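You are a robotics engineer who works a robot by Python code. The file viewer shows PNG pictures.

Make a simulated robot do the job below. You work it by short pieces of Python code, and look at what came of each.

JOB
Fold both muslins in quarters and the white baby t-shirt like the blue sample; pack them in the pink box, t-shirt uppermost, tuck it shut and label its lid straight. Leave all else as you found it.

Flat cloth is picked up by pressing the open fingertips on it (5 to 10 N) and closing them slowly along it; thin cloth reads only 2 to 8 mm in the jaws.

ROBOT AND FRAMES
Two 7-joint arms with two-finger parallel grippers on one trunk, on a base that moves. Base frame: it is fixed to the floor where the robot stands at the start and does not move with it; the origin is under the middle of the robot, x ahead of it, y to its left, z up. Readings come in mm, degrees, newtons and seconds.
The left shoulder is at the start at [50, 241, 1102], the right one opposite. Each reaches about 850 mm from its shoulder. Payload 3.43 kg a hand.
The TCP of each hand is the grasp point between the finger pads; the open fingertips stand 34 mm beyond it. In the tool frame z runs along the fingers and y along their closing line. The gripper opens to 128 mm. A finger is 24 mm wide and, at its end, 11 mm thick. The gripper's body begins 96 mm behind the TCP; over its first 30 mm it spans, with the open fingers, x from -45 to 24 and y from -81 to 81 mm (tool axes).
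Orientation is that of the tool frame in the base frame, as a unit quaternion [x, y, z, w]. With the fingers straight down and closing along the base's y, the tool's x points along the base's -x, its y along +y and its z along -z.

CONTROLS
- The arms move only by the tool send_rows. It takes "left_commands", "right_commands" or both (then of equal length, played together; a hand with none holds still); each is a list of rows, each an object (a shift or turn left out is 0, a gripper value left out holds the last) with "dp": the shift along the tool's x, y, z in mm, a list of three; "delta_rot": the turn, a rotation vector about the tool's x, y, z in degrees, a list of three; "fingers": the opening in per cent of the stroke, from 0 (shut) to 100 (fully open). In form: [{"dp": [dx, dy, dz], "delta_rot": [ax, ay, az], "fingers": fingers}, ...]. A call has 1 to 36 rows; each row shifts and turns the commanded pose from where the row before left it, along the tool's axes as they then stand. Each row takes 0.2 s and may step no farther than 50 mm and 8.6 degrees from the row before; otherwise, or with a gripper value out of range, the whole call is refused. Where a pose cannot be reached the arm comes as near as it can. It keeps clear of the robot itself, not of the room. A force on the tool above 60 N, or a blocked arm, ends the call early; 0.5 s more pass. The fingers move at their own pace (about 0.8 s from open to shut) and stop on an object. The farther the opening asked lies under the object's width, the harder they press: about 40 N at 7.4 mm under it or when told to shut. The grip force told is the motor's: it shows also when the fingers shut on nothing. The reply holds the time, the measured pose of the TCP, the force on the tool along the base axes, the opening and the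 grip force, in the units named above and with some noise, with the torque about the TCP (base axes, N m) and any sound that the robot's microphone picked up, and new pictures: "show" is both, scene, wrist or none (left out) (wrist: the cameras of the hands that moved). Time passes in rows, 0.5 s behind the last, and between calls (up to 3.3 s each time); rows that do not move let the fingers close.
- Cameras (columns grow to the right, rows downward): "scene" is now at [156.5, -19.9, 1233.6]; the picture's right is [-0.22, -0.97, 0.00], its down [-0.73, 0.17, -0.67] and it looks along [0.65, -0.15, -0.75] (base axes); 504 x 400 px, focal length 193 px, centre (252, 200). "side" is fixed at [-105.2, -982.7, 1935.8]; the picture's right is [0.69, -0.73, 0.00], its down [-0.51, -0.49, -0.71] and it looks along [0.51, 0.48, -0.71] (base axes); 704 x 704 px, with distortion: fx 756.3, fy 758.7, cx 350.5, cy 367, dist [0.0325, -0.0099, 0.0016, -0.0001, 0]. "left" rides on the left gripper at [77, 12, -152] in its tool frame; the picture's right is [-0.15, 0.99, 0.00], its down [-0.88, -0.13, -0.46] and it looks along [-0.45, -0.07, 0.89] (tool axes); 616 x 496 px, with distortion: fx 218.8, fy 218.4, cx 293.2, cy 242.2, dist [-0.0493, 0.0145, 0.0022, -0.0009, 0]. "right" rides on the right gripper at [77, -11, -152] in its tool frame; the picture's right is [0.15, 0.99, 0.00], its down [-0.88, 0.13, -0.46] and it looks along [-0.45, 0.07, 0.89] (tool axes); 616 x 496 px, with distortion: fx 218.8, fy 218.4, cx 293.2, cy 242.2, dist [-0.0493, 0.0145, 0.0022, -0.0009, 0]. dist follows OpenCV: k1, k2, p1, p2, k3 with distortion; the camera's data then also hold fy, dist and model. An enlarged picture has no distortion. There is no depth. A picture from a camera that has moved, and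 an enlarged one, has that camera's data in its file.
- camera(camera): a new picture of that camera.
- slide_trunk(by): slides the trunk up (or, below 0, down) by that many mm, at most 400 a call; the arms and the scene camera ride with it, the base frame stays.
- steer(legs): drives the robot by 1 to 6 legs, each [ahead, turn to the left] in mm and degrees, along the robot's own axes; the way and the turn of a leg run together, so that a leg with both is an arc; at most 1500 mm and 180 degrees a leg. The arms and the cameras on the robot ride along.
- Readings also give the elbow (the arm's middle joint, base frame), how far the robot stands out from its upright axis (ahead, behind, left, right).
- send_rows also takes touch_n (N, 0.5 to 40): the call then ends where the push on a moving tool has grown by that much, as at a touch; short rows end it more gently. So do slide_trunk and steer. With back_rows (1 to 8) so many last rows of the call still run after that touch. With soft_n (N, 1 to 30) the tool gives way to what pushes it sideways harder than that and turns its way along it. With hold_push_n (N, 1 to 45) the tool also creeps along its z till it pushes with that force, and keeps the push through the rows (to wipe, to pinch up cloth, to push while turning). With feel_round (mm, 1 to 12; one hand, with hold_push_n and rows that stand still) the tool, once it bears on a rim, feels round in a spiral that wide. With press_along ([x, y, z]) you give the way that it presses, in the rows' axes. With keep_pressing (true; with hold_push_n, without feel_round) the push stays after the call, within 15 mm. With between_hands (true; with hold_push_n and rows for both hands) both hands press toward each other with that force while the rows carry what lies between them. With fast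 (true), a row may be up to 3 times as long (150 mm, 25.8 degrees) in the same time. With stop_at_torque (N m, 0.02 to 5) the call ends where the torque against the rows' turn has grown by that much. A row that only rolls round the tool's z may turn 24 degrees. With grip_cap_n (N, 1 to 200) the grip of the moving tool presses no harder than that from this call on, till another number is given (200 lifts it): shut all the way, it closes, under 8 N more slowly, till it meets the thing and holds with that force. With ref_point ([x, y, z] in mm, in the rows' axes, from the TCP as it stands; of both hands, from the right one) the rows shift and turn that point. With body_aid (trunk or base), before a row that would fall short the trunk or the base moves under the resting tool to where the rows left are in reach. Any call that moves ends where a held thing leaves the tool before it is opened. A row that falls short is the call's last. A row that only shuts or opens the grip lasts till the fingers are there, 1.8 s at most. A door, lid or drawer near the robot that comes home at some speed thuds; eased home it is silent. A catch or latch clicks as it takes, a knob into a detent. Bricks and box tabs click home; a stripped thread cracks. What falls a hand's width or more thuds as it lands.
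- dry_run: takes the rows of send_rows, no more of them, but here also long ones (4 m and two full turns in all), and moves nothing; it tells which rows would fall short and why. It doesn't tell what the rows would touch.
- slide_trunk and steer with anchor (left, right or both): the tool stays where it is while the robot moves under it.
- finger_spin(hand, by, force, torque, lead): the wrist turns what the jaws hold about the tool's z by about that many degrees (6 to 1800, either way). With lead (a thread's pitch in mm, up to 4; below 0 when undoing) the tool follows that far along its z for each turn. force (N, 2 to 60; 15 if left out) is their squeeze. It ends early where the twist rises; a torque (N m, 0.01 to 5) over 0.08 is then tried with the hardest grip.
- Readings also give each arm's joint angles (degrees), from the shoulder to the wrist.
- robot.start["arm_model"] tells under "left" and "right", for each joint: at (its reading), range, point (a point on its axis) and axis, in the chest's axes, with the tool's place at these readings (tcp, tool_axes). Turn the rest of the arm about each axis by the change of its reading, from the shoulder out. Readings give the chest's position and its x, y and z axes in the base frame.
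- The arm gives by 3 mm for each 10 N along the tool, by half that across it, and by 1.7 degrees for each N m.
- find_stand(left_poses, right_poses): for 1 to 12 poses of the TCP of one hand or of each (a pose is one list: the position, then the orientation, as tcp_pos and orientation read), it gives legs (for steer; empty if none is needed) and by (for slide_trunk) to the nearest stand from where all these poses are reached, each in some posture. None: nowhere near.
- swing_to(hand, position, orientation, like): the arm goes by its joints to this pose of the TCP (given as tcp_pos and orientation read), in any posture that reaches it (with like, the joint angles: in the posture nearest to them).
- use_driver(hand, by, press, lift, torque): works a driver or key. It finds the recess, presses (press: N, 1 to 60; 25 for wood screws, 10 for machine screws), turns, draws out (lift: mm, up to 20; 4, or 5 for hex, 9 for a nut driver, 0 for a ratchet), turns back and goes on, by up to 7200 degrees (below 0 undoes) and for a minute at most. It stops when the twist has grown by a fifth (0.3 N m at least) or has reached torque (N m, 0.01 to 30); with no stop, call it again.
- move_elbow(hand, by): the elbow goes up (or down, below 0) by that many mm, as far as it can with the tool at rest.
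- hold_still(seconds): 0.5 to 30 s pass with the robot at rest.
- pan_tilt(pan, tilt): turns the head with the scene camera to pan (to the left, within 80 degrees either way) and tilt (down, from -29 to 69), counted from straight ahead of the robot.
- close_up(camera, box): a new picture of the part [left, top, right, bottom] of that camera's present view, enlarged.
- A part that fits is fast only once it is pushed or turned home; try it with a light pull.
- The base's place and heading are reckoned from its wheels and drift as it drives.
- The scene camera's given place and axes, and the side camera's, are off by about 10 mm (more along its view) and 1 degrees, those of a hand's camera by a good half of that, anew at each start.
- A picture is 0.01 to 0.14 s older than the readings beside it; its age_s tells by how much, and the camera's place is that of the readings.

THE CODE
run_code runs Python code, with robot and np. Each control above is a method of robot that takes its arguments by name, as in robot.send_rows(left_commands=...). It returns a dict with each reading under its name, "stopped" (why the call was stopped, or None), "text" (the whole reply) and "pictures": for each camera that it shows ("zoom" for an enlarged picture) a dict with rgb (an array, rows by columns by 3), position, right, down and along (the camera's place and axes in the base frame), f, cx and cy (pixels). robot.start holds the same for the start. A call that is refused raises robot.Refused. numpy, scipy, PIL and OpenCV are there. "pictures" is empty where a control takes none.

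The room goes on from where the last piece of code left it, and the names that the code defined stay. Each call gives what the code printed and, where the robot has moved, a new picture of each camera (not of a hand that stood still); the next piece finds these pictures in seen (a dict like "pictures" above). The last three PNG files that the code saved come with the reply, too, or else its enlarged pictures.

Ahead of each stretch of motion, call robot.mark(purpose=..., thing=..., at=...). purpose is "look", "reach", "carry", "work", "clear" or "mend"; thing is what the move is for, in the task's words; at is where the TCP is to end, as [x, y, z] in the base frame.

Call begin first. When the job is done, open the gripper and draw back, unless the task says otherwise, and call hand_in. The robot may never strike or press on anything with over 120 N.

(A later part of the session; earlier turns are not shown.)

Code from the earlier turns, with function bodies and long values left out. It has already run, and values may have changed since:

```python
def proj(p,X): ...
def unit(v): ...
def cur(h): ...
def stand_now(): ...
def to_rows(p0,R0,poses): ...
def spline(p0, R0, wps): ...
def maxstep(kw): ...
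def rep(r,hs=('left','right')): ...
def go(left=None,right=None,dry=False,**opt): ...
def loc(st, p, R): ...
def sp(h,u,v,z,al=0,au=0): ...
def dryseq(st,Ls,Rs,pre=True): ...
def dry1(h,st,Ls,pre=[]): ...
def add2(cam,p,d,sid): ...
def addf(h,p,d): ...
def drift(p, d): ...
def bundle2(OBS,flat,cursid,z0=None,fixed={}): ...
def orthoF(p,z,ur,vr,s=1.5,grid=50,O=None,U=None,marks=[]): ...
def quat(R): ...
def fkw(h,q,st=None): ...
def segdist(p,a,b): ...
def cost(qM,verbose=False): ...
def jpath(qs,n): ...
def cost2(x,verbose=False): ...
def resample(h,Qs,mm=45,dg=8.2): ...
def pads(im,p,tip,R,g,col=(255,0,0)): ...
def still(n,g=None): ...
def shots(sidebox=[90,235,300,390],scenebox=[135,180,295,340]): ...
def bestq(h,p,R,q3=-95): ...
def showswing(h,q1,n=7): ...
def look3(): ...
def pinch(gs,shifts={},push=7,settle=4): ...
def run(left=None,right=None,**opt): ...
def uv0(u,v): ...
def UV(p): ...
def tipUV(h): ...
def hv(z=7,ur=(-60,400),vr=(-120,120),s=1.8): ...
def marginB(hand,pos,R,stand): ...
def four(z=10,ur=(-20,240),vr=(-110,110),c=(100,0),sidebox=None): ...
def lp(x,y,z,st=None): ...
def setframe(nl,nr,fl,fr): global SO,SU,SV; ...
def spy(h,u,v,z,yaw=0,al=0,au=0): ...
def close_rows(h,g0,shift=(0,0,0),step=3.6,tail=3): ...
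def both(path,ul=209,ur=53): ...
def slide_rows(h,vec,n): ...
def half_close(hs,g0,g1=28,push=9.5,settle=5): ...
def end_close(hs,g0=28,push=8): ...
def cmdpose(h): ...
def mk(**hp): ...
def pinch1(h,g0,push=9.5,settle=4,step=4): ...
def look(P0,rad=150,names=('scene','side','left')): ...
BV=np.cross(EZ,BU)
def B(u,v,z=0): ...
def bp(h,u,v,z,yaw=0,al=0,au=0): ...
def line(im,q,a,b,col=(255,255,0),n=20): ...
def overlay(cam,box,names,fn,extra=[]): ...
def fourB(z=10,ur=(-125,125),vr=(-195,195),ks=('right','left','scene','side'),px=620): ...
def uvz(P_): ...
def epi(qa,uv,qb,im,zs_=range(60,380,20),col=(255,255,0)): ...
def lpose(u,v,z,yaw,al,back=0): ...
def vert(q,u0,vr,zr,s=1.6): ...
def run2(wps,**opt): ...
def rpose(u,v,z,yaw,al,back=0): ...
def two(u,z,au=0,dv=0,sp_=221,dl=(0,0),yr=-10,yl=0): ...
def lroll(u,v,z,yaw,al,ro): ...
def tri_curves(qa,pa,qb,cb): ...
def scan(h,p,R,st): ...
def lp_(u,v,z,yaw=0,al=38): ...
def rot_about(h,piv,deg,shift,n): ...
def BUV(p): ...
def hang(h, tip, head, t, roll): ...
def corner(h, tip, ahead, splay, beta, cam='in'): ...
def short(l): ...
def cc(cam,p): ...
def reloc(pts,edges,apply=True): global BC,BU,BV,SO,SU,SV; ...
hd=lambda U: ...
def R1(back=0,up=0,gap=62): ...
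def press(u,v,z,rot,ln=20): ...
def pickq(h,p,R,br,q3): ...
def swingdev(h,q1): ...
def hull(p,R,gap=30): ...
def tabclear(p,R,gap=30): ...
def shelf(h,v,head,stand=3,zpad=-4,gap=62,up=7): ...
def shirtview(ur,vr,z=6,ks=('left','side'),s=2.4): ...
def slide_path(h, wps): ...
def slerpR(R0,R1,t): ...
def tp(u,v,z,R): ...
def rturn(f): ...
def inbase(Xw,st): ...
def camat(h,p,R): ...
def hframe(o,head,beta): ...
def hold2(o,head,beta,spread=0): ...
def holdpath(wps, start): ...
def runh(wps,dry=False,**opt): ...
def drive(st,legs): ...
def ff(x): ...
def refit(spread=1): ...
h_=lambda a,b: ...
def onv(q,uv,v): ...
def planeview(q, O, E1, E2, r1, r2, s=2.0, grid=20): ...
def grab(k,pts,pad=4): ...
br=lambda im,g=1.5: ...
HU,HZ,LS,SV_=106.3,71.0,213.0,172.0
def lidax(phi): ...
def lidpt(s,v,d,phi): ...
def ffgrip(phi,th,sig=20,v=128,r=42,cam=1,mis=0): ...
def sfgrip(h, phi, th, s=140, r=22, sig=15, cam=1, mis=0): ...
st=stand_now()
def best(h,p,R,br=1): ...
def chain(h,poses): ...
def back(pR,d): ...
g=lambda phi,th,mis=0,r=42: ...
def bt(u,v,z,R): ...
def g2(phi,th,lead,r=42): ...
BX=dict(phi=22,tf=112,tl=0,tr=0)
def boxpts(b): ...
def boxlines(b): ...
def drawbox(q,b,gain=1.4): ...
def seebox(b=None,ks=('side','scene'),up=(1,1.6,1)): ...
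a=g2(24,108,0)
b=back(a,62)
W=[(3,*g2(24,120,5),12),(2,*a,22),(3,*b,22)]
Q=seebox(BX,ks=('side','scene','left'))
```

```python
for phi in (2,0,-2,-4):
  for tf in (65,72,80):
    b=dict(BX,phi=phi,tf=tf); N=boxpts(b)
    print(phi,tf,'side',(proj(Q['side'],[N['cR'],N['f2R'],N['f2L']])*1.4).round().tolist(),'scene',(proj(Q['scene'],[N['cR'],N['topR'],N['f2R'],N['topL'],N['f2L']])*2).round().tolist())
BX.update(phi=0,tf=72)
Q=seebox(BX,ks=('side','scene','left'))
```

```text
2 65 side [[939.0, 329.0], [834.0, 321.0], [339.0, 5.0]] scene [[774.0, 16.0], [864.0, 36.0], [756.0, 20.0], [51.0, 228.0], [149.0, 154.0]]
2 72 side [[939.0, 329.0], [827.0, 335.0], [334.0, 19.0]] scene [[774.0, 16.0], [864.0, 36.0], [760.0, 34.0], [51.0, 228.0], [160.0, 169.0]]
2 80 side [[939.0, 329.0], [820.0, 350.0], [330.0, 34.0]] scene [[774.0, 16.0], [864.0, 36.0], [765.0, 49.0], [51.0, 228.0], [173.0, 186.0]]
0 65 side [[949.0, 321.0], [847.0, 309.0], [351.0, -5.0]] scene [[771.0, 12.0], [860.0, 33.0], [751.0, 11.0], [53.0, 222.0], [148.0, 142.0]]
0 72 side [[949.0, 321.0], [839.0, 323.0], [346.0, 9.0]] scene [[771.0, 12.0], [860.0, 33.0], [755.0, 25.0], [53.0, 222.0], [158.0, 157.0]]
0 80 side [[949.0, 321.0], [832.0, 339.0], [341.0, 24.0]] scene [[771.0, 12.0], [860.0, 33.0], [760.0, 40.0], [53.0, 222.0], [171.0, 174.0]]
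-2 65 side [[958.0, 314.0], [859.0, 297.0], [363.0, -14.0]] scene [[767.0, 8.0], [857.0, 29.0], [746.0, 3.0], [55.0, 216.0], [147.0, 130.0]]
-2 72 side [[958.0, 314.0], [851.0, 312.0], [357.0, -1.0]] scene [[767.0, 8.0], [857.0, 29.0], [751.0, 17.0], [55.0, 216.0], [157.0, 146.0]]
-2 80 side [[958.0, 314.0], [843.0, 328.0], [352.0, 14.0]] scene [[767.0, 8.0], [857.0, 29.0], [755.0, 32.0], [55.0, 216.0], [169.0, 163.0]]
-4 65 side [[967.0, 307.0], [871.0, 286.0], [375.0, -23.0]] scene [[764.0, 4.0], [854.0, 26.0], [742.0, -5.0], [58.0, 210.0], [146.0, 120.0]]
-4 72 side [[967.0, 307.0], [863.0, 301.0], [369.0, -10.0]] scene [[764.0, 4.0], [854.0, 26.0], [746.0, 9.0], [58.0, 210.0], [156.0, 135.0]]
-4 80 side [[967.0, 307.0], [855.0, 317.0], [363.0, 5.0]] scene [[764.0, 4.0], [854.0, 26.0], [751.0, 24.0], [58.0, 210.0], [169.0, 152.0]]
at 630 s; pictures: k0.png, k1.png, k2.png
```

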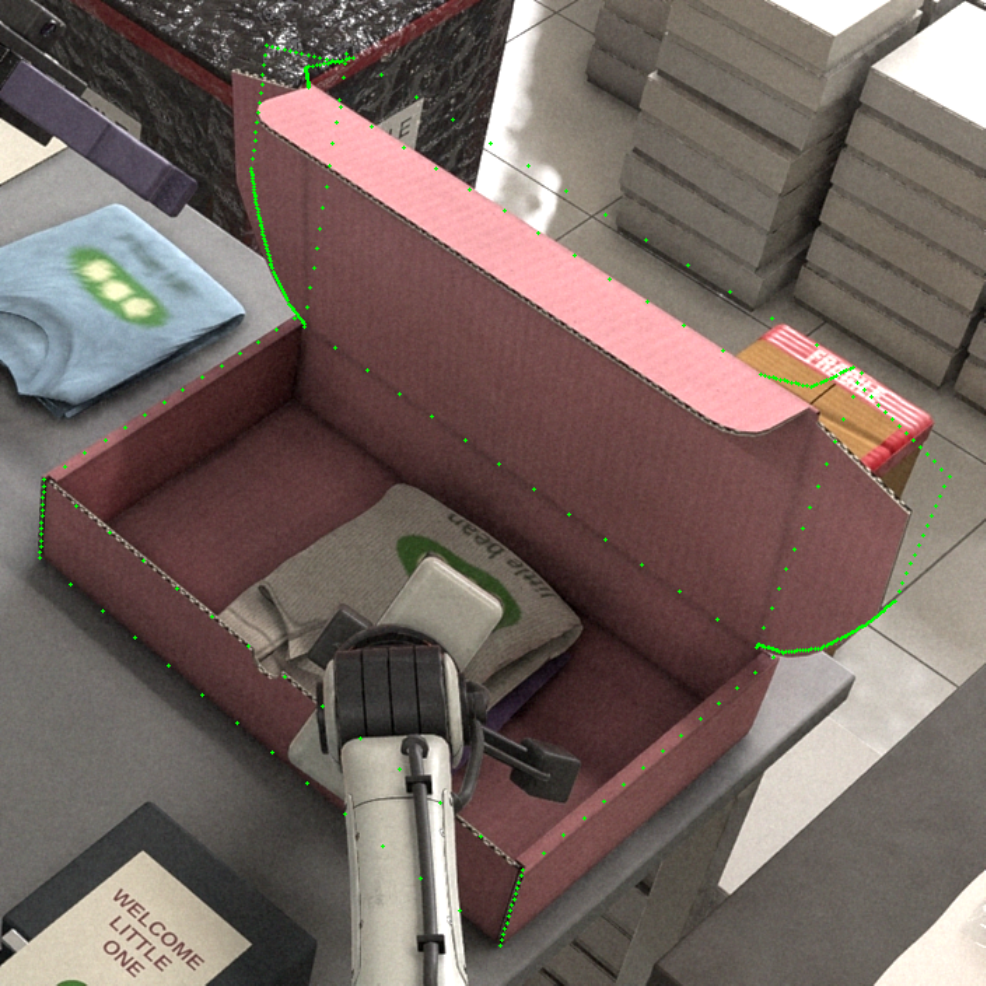

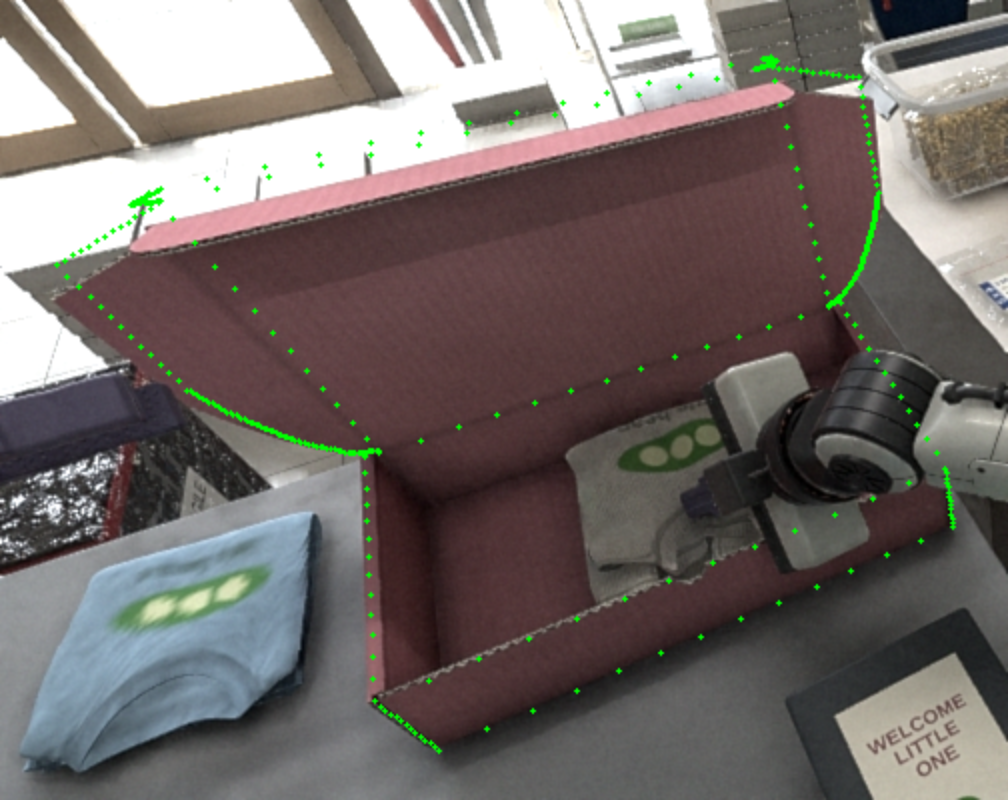

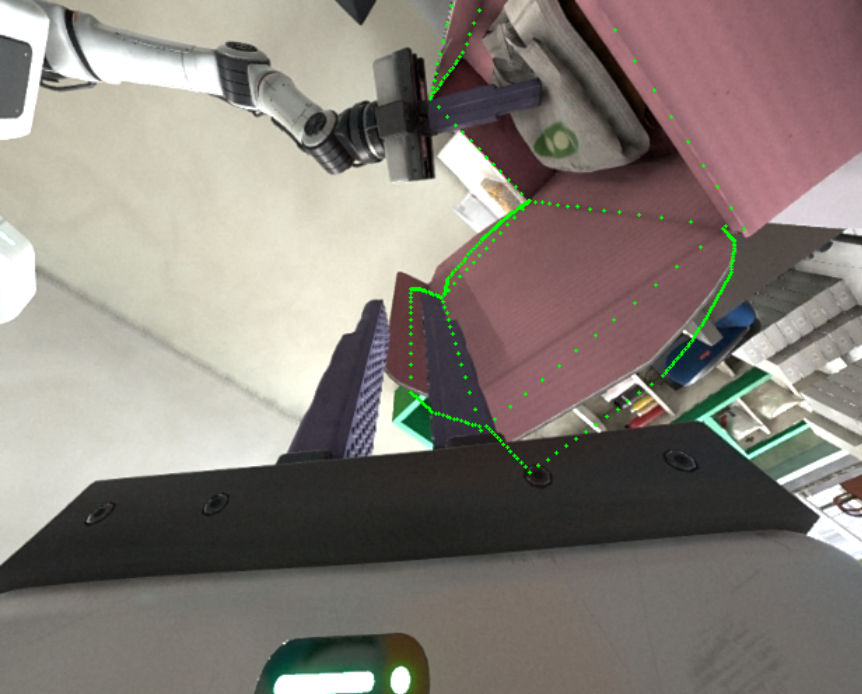

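```python
from scipy.optimize import least_squares
def fitb(obs,lines,keys,Q,b0=None,sc={'side':1.4,'scene':2,'left':1.4,'right':1.4}):
    b0=dict(b0 or BX)
    def res(x):
        b=dict(b0); b.update(zip(keys,x)); N=boxpts(b); e=[]
        for k,n,uv in obs: e+=list(proj(Q[k],[N[n]])[0]*sc[k]-uv)
        for k,n1,n2,uv in lines:
            a,c=proj(Q[k],[N[n1],N[n2]])*sc[k]; d=unit(c-a); e.append(np.cross(d,np.array(uv)-a))
        return np.array(e)
    s=least_squares(res,[b0[k] for k in keys]); print(dict(zip(keys,s.x.round(1))),res(s.x).round(0)); b0.update(zip(keys,s.x)); return b0
b=fitb([('side','f0R',(813,407)),('side','topR',(910,512)),('side','topL',(233,71)),('side','f0L',(309,87)),('scene','topR',(873,100)),('scene','topL',(55,298))],
 [('side','f2L','f2R',(270,125)),('side','f2L','f2R',(735,432)),('scene','f2L','f2R',(145,252)),('scene','f2L','f2R',(780,102))],['phi','tf','tl','tr'],Q)
BX.update(b); Q=seebox(BX,ks=('side','scene','left'))
```

```text
{'phi': np.float64(9.5), 'tf': np.float64(65.4), 'tl': np.float64(-1.0), 'tr': np.float64(1.6)} [-4. -3. -1. -1. -2. -4.  1. -1.  2. -1. -6. -0. -2.  0.  0.  1.]
at 630 s; pictures: k0.png, k1.png, k2.png
```

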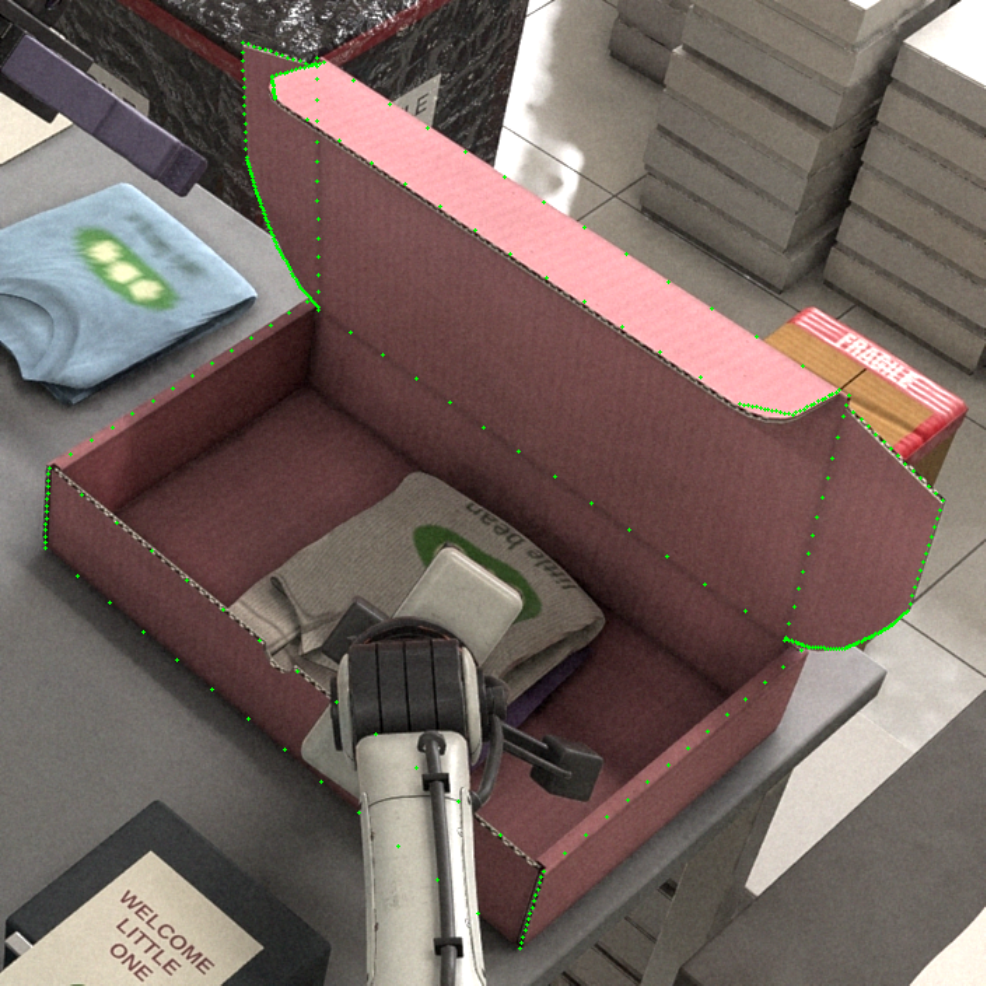

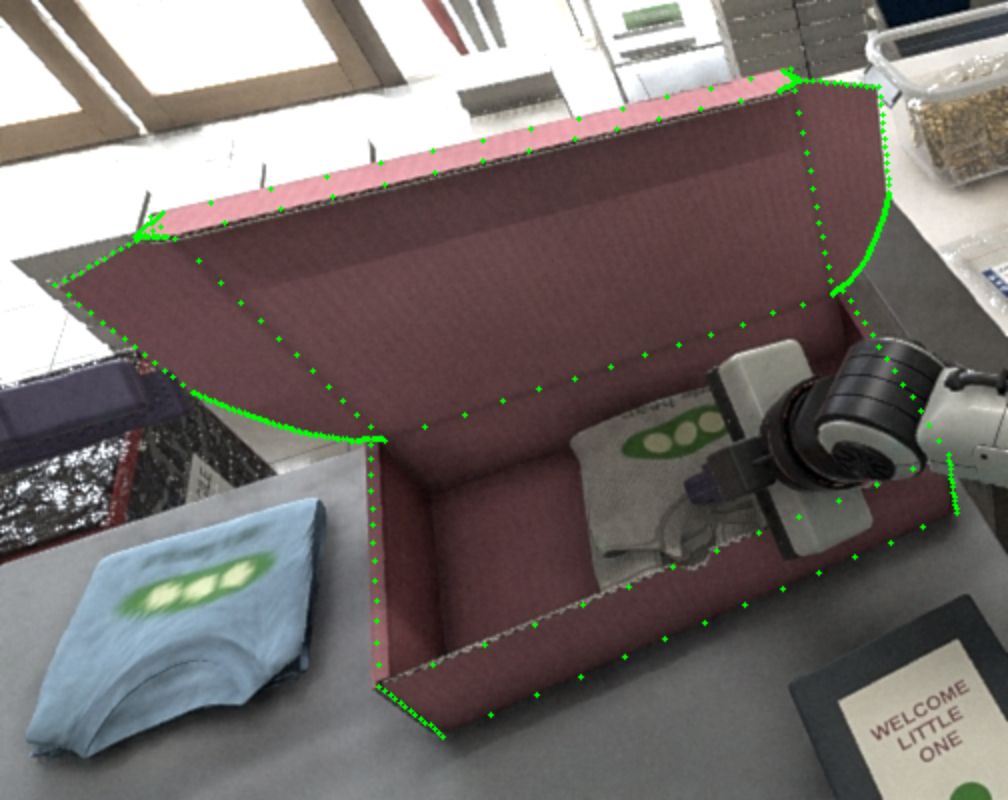

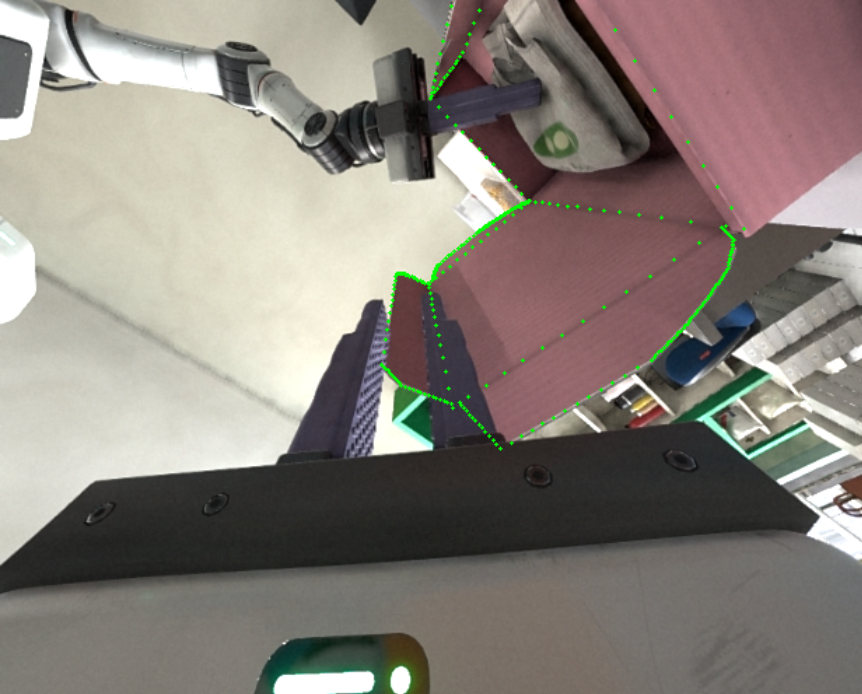

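```python
def sf(h,phi,th,sig=55,mis=0,s=148,r=28): return sfgrip(h,phi,th,s=s,r=r,sig=sig,cam=1,mis=mis)
def both(h,p,R): return best(h,p,R,1)+' | '+best(h,p,R,0)
for sig in (35,45,55):
    print('LEFT sig',sig)
    for phi,th,mis,bk in ((9.5,0,0,60),(9.5,0,0,0),(15,30,7,0),(20,60,7,0),(24,97,7,0),(40,97,7,0),(55,97,7,0),(55,97,0,70)):
        print('  ',phi,th,both('left',*back(sf('left',phi,th,sig,mis),bk)))
for sig in (35,45,55):
    print('RIGHT sig',sig)
    for phi,th,mis,bk in ((25,0,0,60),(25,0,20,60),(25,0,20,0),(25,0,30,60),(25,0,30,0),(25,30,7,0),(25,60,7,0),(25,97,7,0),(40,97,7,0),(55,97,7,0),(55,97,0,70)):
        print('  ',phi,th,mis,both('right',*back(sf('right',phi,th,sig,mis),bk)))
```

```text
LEFT sig 35
   9.5 0 far | far
   9.5 0 m21 [79, 44, -53, 23, 116, -94, 80] | m21 [79, 44, -53, 23, -64, 94, -100]
   15 30 m44 [40, 80, -45, 97, 117, -26, 127] | m46 [15, 61, -2, 97, -88, 47, -44]
   20 60 m21 [-1, 55, -3, 122, 18, -40, -149] | m4 [-1, 51, -1, 122, -160, 41, 26]
   24 97 m22 [11, 23, -22, 122, -36, -73, -121] | m19 [11, 23, -22, 122, 144, 73, 59]
   40 97 m29 [0, 26, -29, 115, -66, -63, -91] | m29 [0, 26, -29, 115, 114, 63, 89]
   55 97 m42 [2, 28, -40, 97, -90, -72, -61] | m42 [2, 28, -40, 97, 90, 72, 119]
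   55 97 m43 [-11, 27, -36, 101, -104, -68, -58] | m43 [-11, 27, -36, 101, 76, 68, 122]
LEFT sig 45
   9.5 0 m25 [99, 50, -97, 30, 139, -90, 83] | m27 [105, 49, -117, 30, -26, 88, -100]
   9.5 0 m31 [89, 50, -83, 37, 130, -84, 87] | m35 [99, 49, -109, 37, -31, 79, -97]
   15 30 m26 [102, 80, -108, 98, 108, -29, 145] | m45 [24, 54, -1, 98, -105, 66, -34]
   20 60 m21 [11, 61, -11, 122, 29, -53, -148] | m13 [9, 47, -1, 122, -150, 60, 17]
   24 97 m20 [16, 20, -17, 123, -23, -82, -133] | m6 [16, 20, -17, 123, 157, 82, 47]
   40 97 m21 [2, 27, -26, 122, -48, -67, -104] | m21 [2, 27, -26, 122, 132, 67, 76]
   55 97 m35 [-3, 29, -34, 108, -79, -65, -73] | m35 [-3, 29, -34, 108, 101, 65, 107]
   55 97 m29 [-22, 19, -23, 115, -98, -50, -72] | m29 [-22, 19, -23, 115, 82, 50, 108]
LEFT sig 55
   9.5 0 m30 [107, 52, -106, 42, 133, -85, 92] | m31 [109, 51, -111, 42, -43, 84, -89]
   9.5 0 m36 [97, 51, -96, 45, 127, -79, 95] | m38 [102, 50, -107, 45, -45, 77, -87]
   15 30 m22 [34, 45, -1, 97, 61, -85, 150] | m46 [40, 62, -22, 97, -105, 68, -24]
   20 60 m24 [34, 68, -31, 119, 41, -62, -145] | m24 [34, 68, -31, 119, -139, 62, 35]
   24 97 m21 [21, 10, -7, 122, -17, -91, -148] | m14 [112, 52, -128, 122, -149, 78, 118]
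   40 97 m16 [5, 28, -22, 127, -31, -74, -116] | m15 [5, 28, -22, 127, 149, 74, 64]
   55 97 m26 [-6, 28, -27, 118, -63, -60, -88] | m26 [-6, 28, -27, 118, 117, 60, 92]
   55 97 m16 [-30, -4, -6, 127, -78, -24, -104] | m16 [-30, -4, -6, 127, 102, 24, 76]
RIGHT sig 35
   25 0 0 far | far
   25 0 20 m46 [70, 26, -51, 48, 116, -66, 86] | m46 [89, 30, -101, 48, -16, 54, -110]
   25 0 20 m36 [74, 18, -62, 39, 125, -60, 80] | m36 [88, 19, -109, 39, -5, 53, -115]
   25 0 30 m53 [61, 32, -48, 66, 110, -53, 100] | m61 [77, 38, -81, 66, -37, 40, -93]
   25 0 30 m47 [65, 24, -57, 57, 115, -47, 95] | m51 [81, 28, -92, 57, -24, 37, -101]
   25 30 7 m53 [61, 30, -60, 70, 111, -35, 107] | m56 [77, 34, -88, 70, -34, 24, -91]
   25 60 7 m49 [76, 35, -97, 94, -15, -26, -92] | m17 [26, 1, -15, 94, -147, 44, -32]
   25 97 7 m37 [69, 15, -92, 93, -12, -74, -81] | m19 [28, -4, -40, 93, 144, 55, 53]
   40 97 7 m38 [54, 15, -91, 89, -42, -74, -69] | m36 [40, 14, -73, 89, 127, 64, 101]
   55 97 7 m33 [42, 10, -88, 71, -72, -75, -50] | m33 [42, 10, -88, 71, 108, 75, 130]
   55 97 0 m41 [33, 18, -88, 81, -82, -74, -54] | m41 [33, 18, -88, 81, 98, 74, 126]
RIGHT sig 45
   25 0 0 far | far
   25 0 20 m52 [75, 29, -60, 59, 109, -61, 101] | m55 [88, 32, -88, 59, -46, 51, -87]
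   25 0 20 m44 [78, 22, -71, 49, 117, -54, 95] | m45 [85, 23, -88, 49, -46, 49, -90]
   25 0 30 m55 [74, 37, -67, 73, 108, -46, 115] | m61 [83, 38, -82, 73, -59, 40, -69]
   25 0 30 m50 [76, 28, -74, 62, 113, -41, 111] | m51 [83, 29, -88, 62, -53, 36, -74]
   25 30 7 m48 [81, 33, -88, 74, 113, -26, 124] | m56 [81, 33, -88, 74, -67, 26, -56]
   25 60 7 m48 [81, 34, -96, 95, 17, -30, -118] | m12 [47, 24, -48, 95, -151, 44, 11]
   25 97 7 m38 [73, 16, -88, 94, 4, -73, -88] | m10 [110, 1, -134, 94, -153, 62, 134]
   40 97 7 m41 [58, 18, -88, 96, -27, -73, -77] | m27 [25, 5, -48, 96, 136, 51, 70]
   55 97 7 m38 [46, 16, -91, 84, -57, -72, -59] | m38 [46, 16, -91, 84, 123, 72, 121]
   55 97 0 m46 [32, 24, -83, 97, -70, -67, -68] | m46 [32, 24, -83, 97, 110, 67, 112]
RIGHT sig 55
   25 0 0 m27 [97, 14, -96, 30, 134, -73, 78] | m27 [102, 12, -117, 30, -25, 70, -107]
   25 0 20 m53 [87, 30, -78, 64, 109, -56, 113] | m53 [94, 31, -92, 64, -59, 50, -70]
   25 0 20 m45 [88, 22, -88, 54, 117, -49, 108] | m45 [88, 22, -88, 54, -63, 49, -72]
   25 0 30 m45 [96, 35, -97, 75, 116, -39, 127] | m58 [91, 36, -87, 75, -73, 44, -51]
   25 0 30 m47 [92, 26, -97, 65, 116, -37, 123] | m49 [87, 26, -88, 65, -72, 41, -54]
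   25 30 7 m36 [56, 15, -34, 75, 59, -66, 135] | m53 [85, 30, -88, 75, -85, 35, -35]
   25 60 7 m43 [92, 30, -103, 93, 40, -35, -128] | m24 [82, 31, -90, 93, -140, 40, 41]
   25 97 7 m38 [80, 16, -89, 92, 22, -72, -93] | m21 [107, 8, -123, 92, -142, 57, 115]
   40 97 7 m42 [61, 20, -85, 100, -11, -72, -86] | m12 [22, -3, -37, 100, 151, 56, 46]
   55 97 7 m42 [49, 20, -88, 94, -42, -69, -69] | m37 [29, 15, -63, 94, 126, 54, 95]
   55 97 0 m35 [52, 27, -100, 108, -44, -78, -71] | m35 [34, 27, -80, 108, 128, 65, 98]
at 630 s; pictures: none, as the robot has not moved
```

```python
def sf(h,phi,th,el=5,mis=0,s=140,r=25): return sfgrip(h,phi,th,s=s,r=r,sig=phi-el,cam=1,mis=mis)
def short(t): return t.replace('\n',' ')[:260]
for el in (0,8,15):
  for m in (25,35,45):
    g0=sf('left',9.5,m,el)
    P=[back(g0,60),g0,sf('left',18,55,el,7),sf('left',24,75,el,7),sf('left',25,97,el,7),sf('left',40,97,min(el,5),7),sf('left',55,97,0,7)]
    print(el,m,best('left',*P[0]),best('left',*P[1]),short(chain('left',P)))
```

```text
0 25 m28 [21, 56, -3, 64, 136, -68, 86] m40 [27, 47, -2, 64, 123, -67, 91] every row is in reach
0 35 m18 [96, 82, -128, 83, -146, -46, 41] m37 [14, 50, 0, 79, 126, -47, 95] every row is in reach
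0 45 m35 [72, 88, -103, 98, -129, -33, 22] m39 [70, 79, -98, 92, -125, -28, 19] every row is in reach
8 25 m23 [23, 51, -3, 55, 141, -74, 78] m34 [29, 43, -1, 56, 129, -71, 82] every row is in reach
8 35 m27 [76, 77, -114, 75, -137, -58, 33] m29 [75, 71, -110, 73, -135, -52, 32] every row is in reach
8 45 m41 [57, 83, -95, 91, -123, -46, 15] m45 [67, 75, -101, 86, -119, -42, 13] every row is in reach
15 25 m27 [68, 61, -114, 44, -136, -83, 43] m28 [72, 58, -115, 48, -136, -76, 41] every row is in reach
15 35 m33 [67, 72, -111, 67, -130, -68, 28] m35 [71, 66, -111, 67, -128, -62, 28] every row is in reach
15 45 m45 [57, 77, -100, 83, -119, -58, 12] m45 [58, 71, -95, 80, -119, -51, 12] every row is in reach
at 630 s; pictures: scene, side
```

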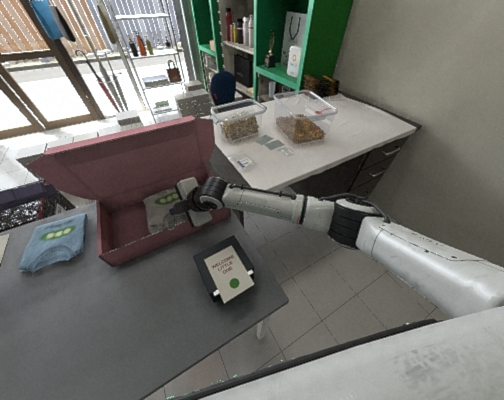

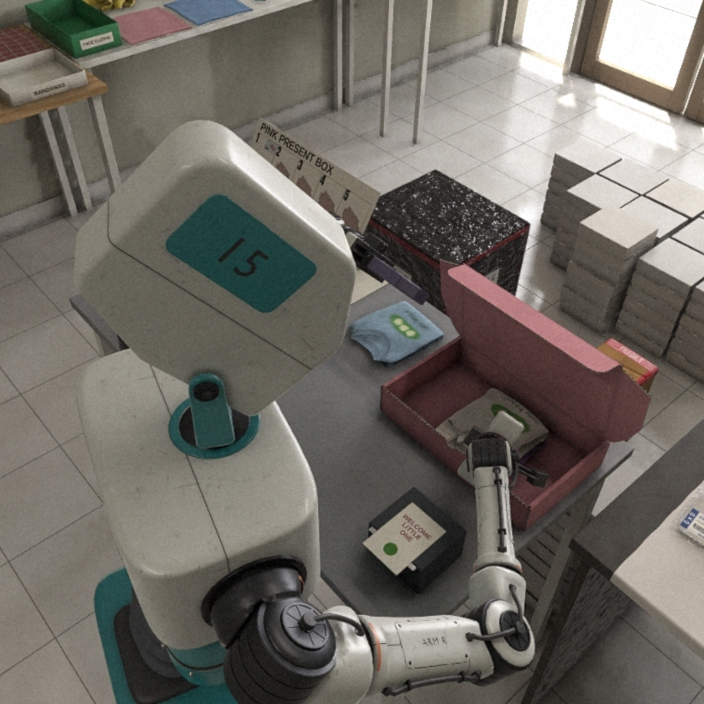

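```python
def cloud(b):
    phi=b['phi']; es,ed=lidax(phi); ef,_=lidax(phi+b['tf']); C={}
    H0=B(HU,0,HZ)
    S,V=np.meshgrid(np.arange(0,214,5.3),np.arange(-172,173,4)); C['lid']=H0+S.reshape(-1,1)*es+V.reshape(-1,1)*BV
    S,V=np.meshgrid(np.linspace(0,62,16),np.linspace(-167,167,84)); m=np.hypot(np.maximum(S-44,0),np.maximum(abs(V)-149,0))<=18.1
    C['ff']=H0+LS*es+S[m][:,None]*ef+V[m][:,None]*BV
    ss=[2,9,29,49,69,92,186,206]; rr=[0,15,33,43,52,59,59,0]
    for nm,sg,t in (('sl',1,b['tl']),('sr',-1,b['tr'])):
        e=sg*BV*np.cos(np.radians(t))+ed*np.sin(np.radians(t))
        C[nm]=np.array([H0+sg*SV_*BV+s*es+f*np.interp(s,ss,rr)*e for s in np.arange(2,207,4) for f in np.linspace(0,1,15)])
    C['wall']=np.array([B(u,v,z) for z in (0,25,50,70) for u in np.linspace(-108.5,108.5,44) for v in (-182,-174,174,182)]+[B(u,v,z) for z in (0,25,50,70) for u in (-108.5,108.5) for v in np.linspace(-182,182,74)])
    return C
def handboxes(h,g):
    cy=12 if h=='left' else -11; Bx={}
    for n,s in (('f+',1),('f-',-1)):
        lo,hi=sorted((s*g/2,s*(g/2+12))); Bx[n]=((-12,lo,-14),(12,hi,34))
        lo,hi=sorted((s*g/2,s*(g/2+22))); Bx[n+'b']=((-13,lo,-96),(13,hi,-14))
    Bx['body']=((-45,-81,-150),(24,81,-96)); Bx['cam']=((24,cy-28,-180),(102,cy+28,-135)); Bx['wr']=((-50,-50,-290),(50,50,-150))
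    return Bx
def clr(h,p,R,g,C,skip=()):
    out=[]
    for cn,P in C.items():
        if cn in skip: continue
        L=(P-p)@R
        for bn,(lo,hi) in handboxes(h,g).items():
            d=np.maximum(np.array(lo)-L,L-np.array(hi)); sd=np.linalg.norm(np.maximum(d,0),axis=1)+np.minimum(d.max(1),0)
            out.append((round(float(sd.min()),1),bn,cn))
    return sorted(out)
g0=sf('left',9.5,32,8); pre=back(g0,58)
WL=[(16,*pre,80),(3,*g0,80)]
C=cloud(BX)
for k,(p,R,g) in enumerate(spline(*cur('left'),WL)): print(k,BUV(p+34*R[:,2]),clr('left',p,R,80 if k>1 else 45,C)[:2])
go(left=WL,dry=True);
```

```text
0 [-10.6 197.5 233. ] [(59.7, 'f-', 'ff'), (61.8, 'f+b', 'sl')]
1 [-10.1 204.4 229.8] [(62.9, 'f-', 'ff'), (67.1, 'f+', 'sl')]
2 [ -8.9 210.4 226.9] [(64.7, 'f-', 'ff'), (67.3, 'f+', 'sl')]
3 [ -7.3 215.7 224.2] [(67.3, 'f-', 'ff'), (72.6, 'f+', 'sl')]
4 [ -5.1 220.3 221.7] [(70.1, 'f-', 'ff'), (73.4, 'f-', 'sl')]
5 [ -2.5 224.3 219.4] [(66.2, 'f-', 'sl'), (74.2, 'f-', 'ff')]
6 [  0.5 227.7 217.3] [(58.2, 'f-', 'sl'), (78.8, 'f-', 'ff')]
7 [  4.  230.6 215.4] [(50.0, 'f-', 'sl'), (81.8, 'f-', 'ff')]
8 [  7.7 233.1 213.6] [(43.3, 'f-', 'sl'), (83.1, 'f-b', 'sl')]
9 [ 11.7 235.2 211.9] [(39.0, 'f-', 'sl'), (82.9, 'f-b', 'sl')]
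10 [ 16.  236.9 210.2] [(36.6, 'f-', 'sl'), (83.1, 'f-b', 'sl')]
11 [ 20.5 238.4 208.7] [(35.6, 'f-', 'sl'), (83.1, 'f-b', 'sl')]
12 [ 25.1 239.6 207.2] [(35.3, 'f-', 'sl'), (83.0, 'f-b', 'sl')]
13 [ 29.9 240.6 205.8] [(34.9, 'f-', 'sl'), (82.8, 'f-b', 'sl')]
14 [ 34.7 241.5 204.5] [(34.6, 'f-', 'sl'), (82.1, 'f+', 'sl')]
15 [ 39.6 242.4 203.3] [(34.1, 'f-', 'sl'), (78.6, 'f+', 'sl')]
16 [ 46.8 234.1 203.9] [(24.4, 'f-', 'sl'), (71.0, 'f-b', 'sl')]
17 [ 58.  214.7 205.2] [(8.9, 'f-', 'sl'), (48.7, 'f-b', 'sl')]
18 [ 70.1 193.2 206.9] [(7.8, 'f-', 'sl'), (24.5, 'f-b', 'sl')]
{'left_commands': (np.float64(24.7), np.float64(7.9), 19)}
every row is in reach
at 630 s; pictures: scene, side
```

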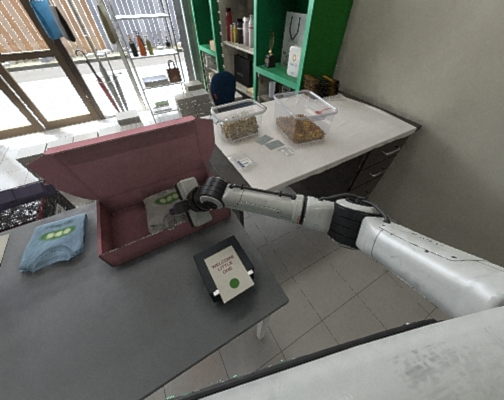

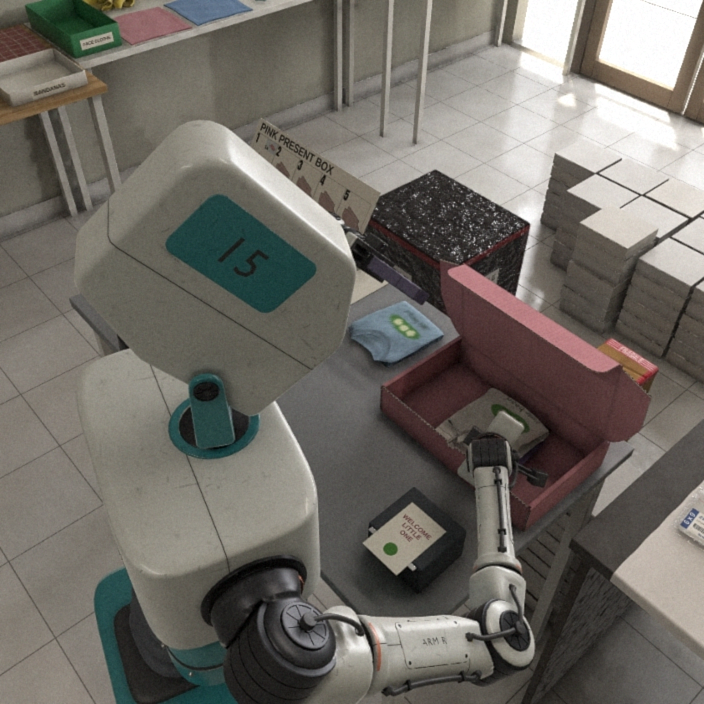

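```python
WL=[(16,*pre,82),(4,*g0,82)]
robot.mark(purpose='reach',thing='left side flap of the pink box lid',at=g0[0].tolist())
r=run(left=WL)
Q=seebox(BX,ks=('side','scene','left'))
```

```text
t 634.8 stopped: None
  left tcp [ 803.1 -330.4 1003.1] tip [ 817.9 -361.  1005.3] F [ 1.9 -2.3 -2.6] gap 82.1 grip 0.0 q [  84.   67. -124.   70. -132.  -58.   33.] elb [ 468.  -53. 1167.]
  | left joints allow a turn about the tool's z of: [210.0, -140.0]
  | stops so far: 1
at 635 s; pictures: scene, left, side, k0.png, k1.png, k2.png
```

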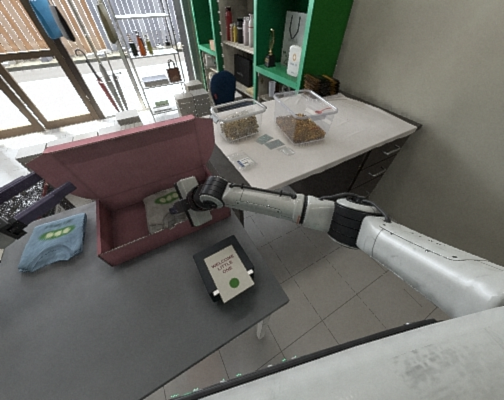

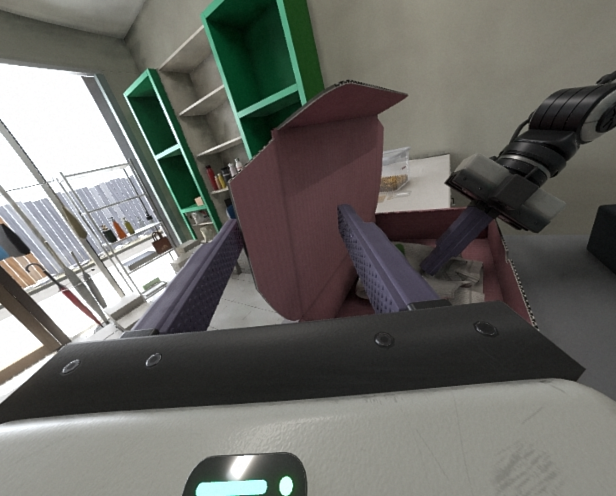

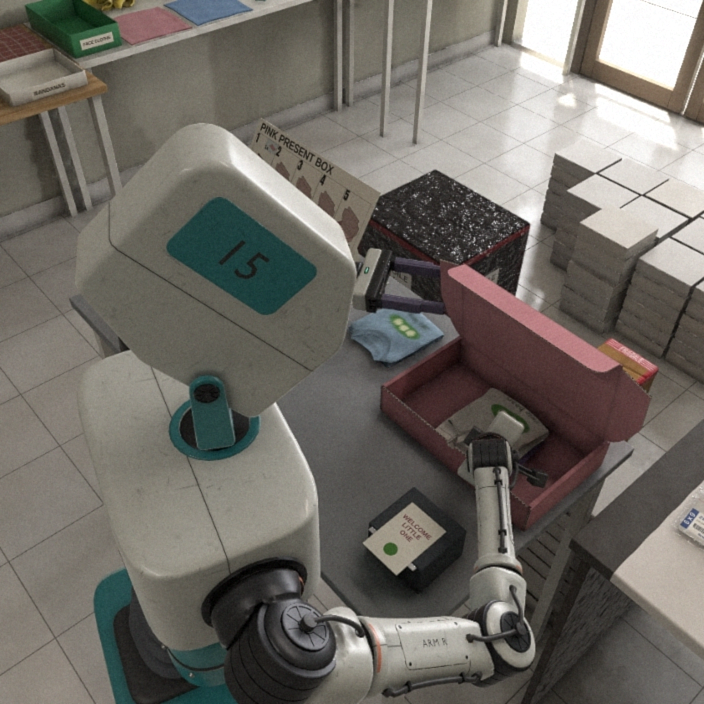

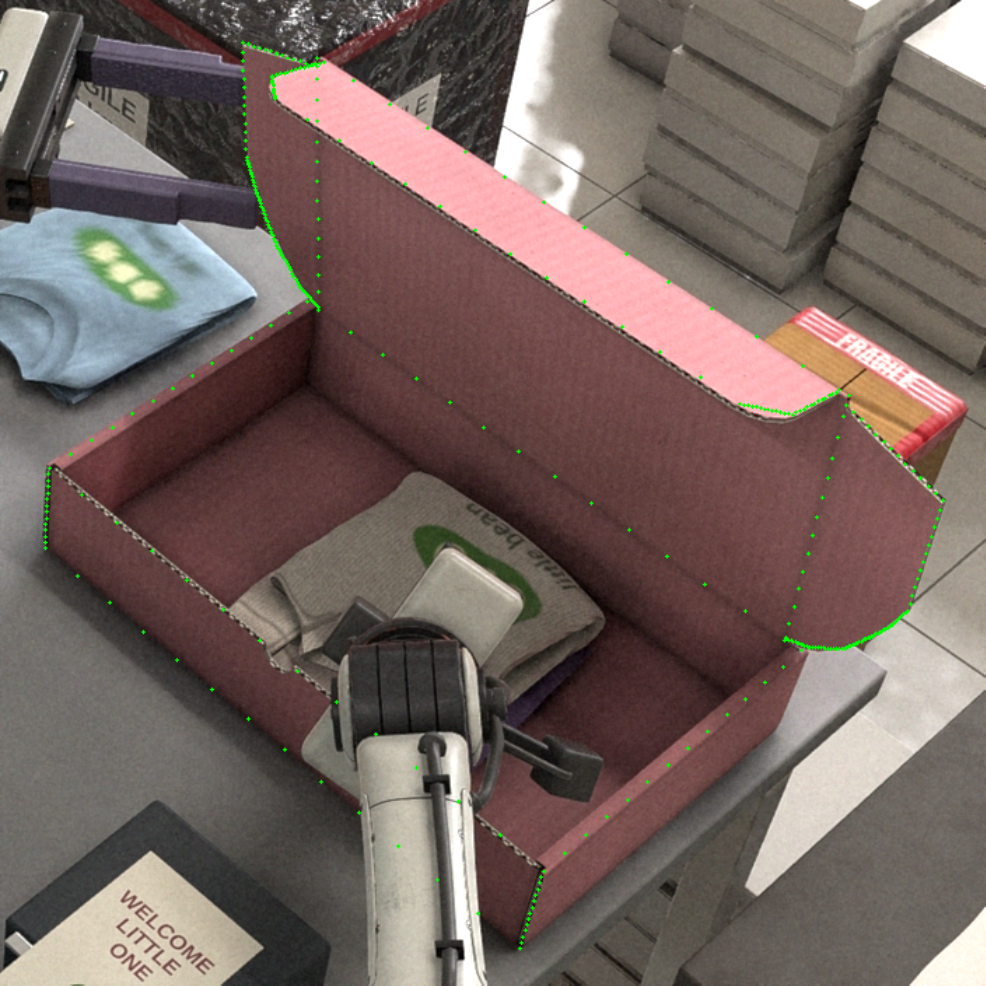

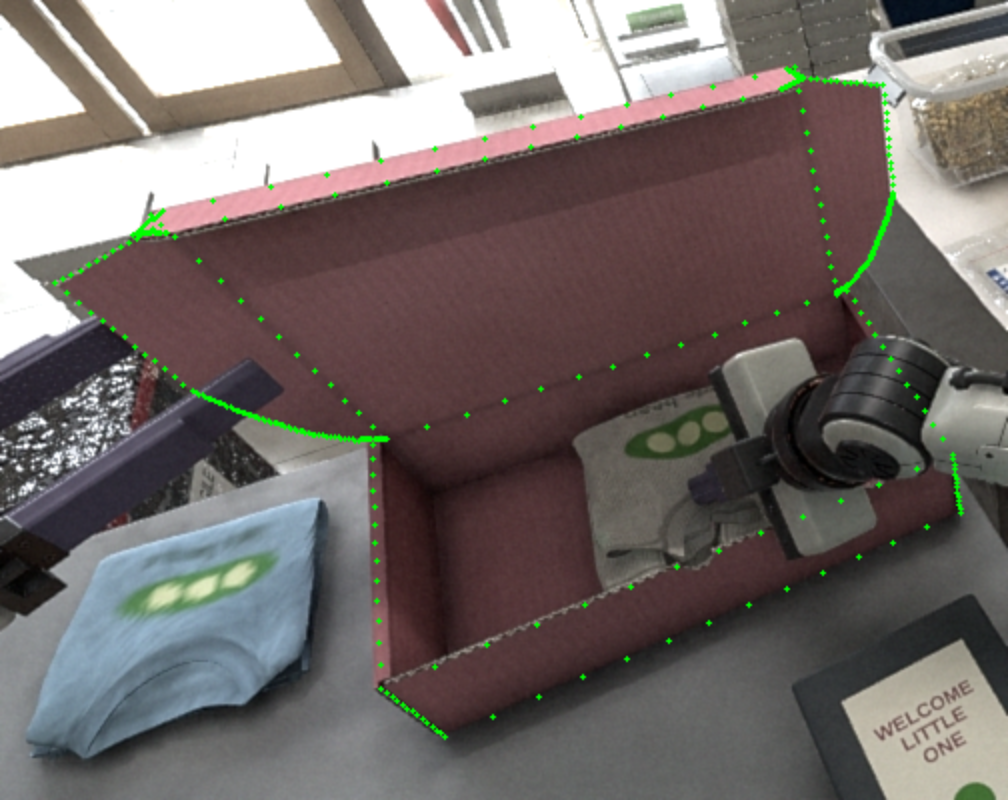

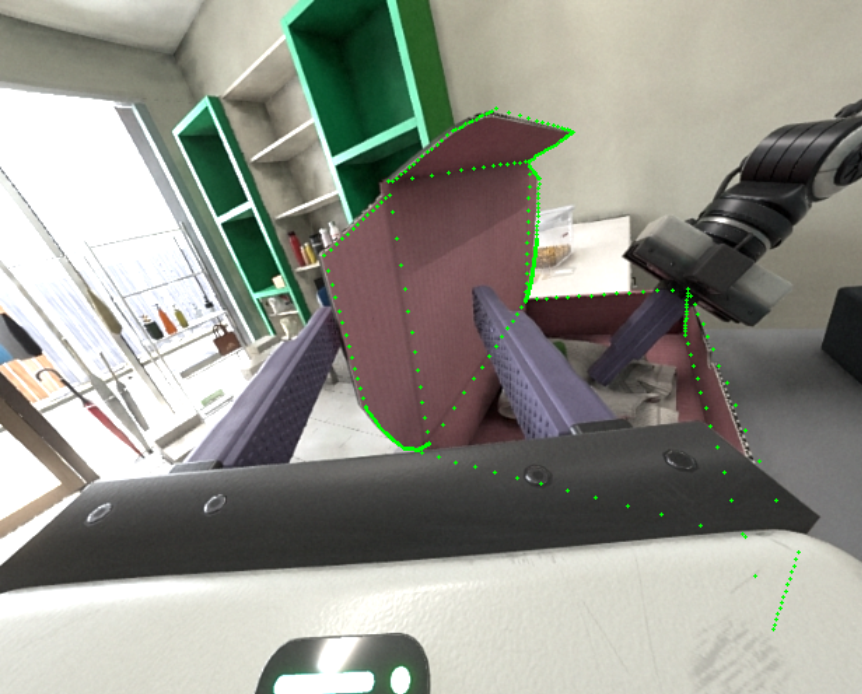

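```python
W=[(1,*sf('left',10,33,8),64),(1,*sf('left',11,34,8),48),(1,*sf('left',12,35,8),32),(1,*sf('left',13,36,8),20),(1,*sf('left',14,37,8,2),13),(2,*sf('left',15,41,8,4),7),(4,*sf('left',20,65,8,6),7)]
robot.mark(purpose='work',thing='left side flap of the pink box lid',at=W[-1][1].tolist())
r=run(left=W)
BX.update(phi=20,tl=65)
Q=seebox(BX,ks=('side','scene','left'))
```

```text
t 636.4 stopped: stopped in row 7 (left hand): the held thing left the tool; the commanded pose is now the measured one
  left tcp [ 780.3 -333.   999.9] tip [ 801.5 -359.5 1002. ] F [ 1.7 -2.9 -1.4] gap 6.9 grip 3.5 q [  80.   76. -118.   90. -114.  -43.    6.] elb [ 433.  -20. 1167.]
  | left joints allow a turn about the tool's z of: [180.0, -170.0]
  | stops so far: 1
  | stopped in row 7 (left hand): the held thing left the tool; the commanded pose is now the measured one
at 636 s; pictures: scene, left, side, k0.png, k1.png, k2.png
```

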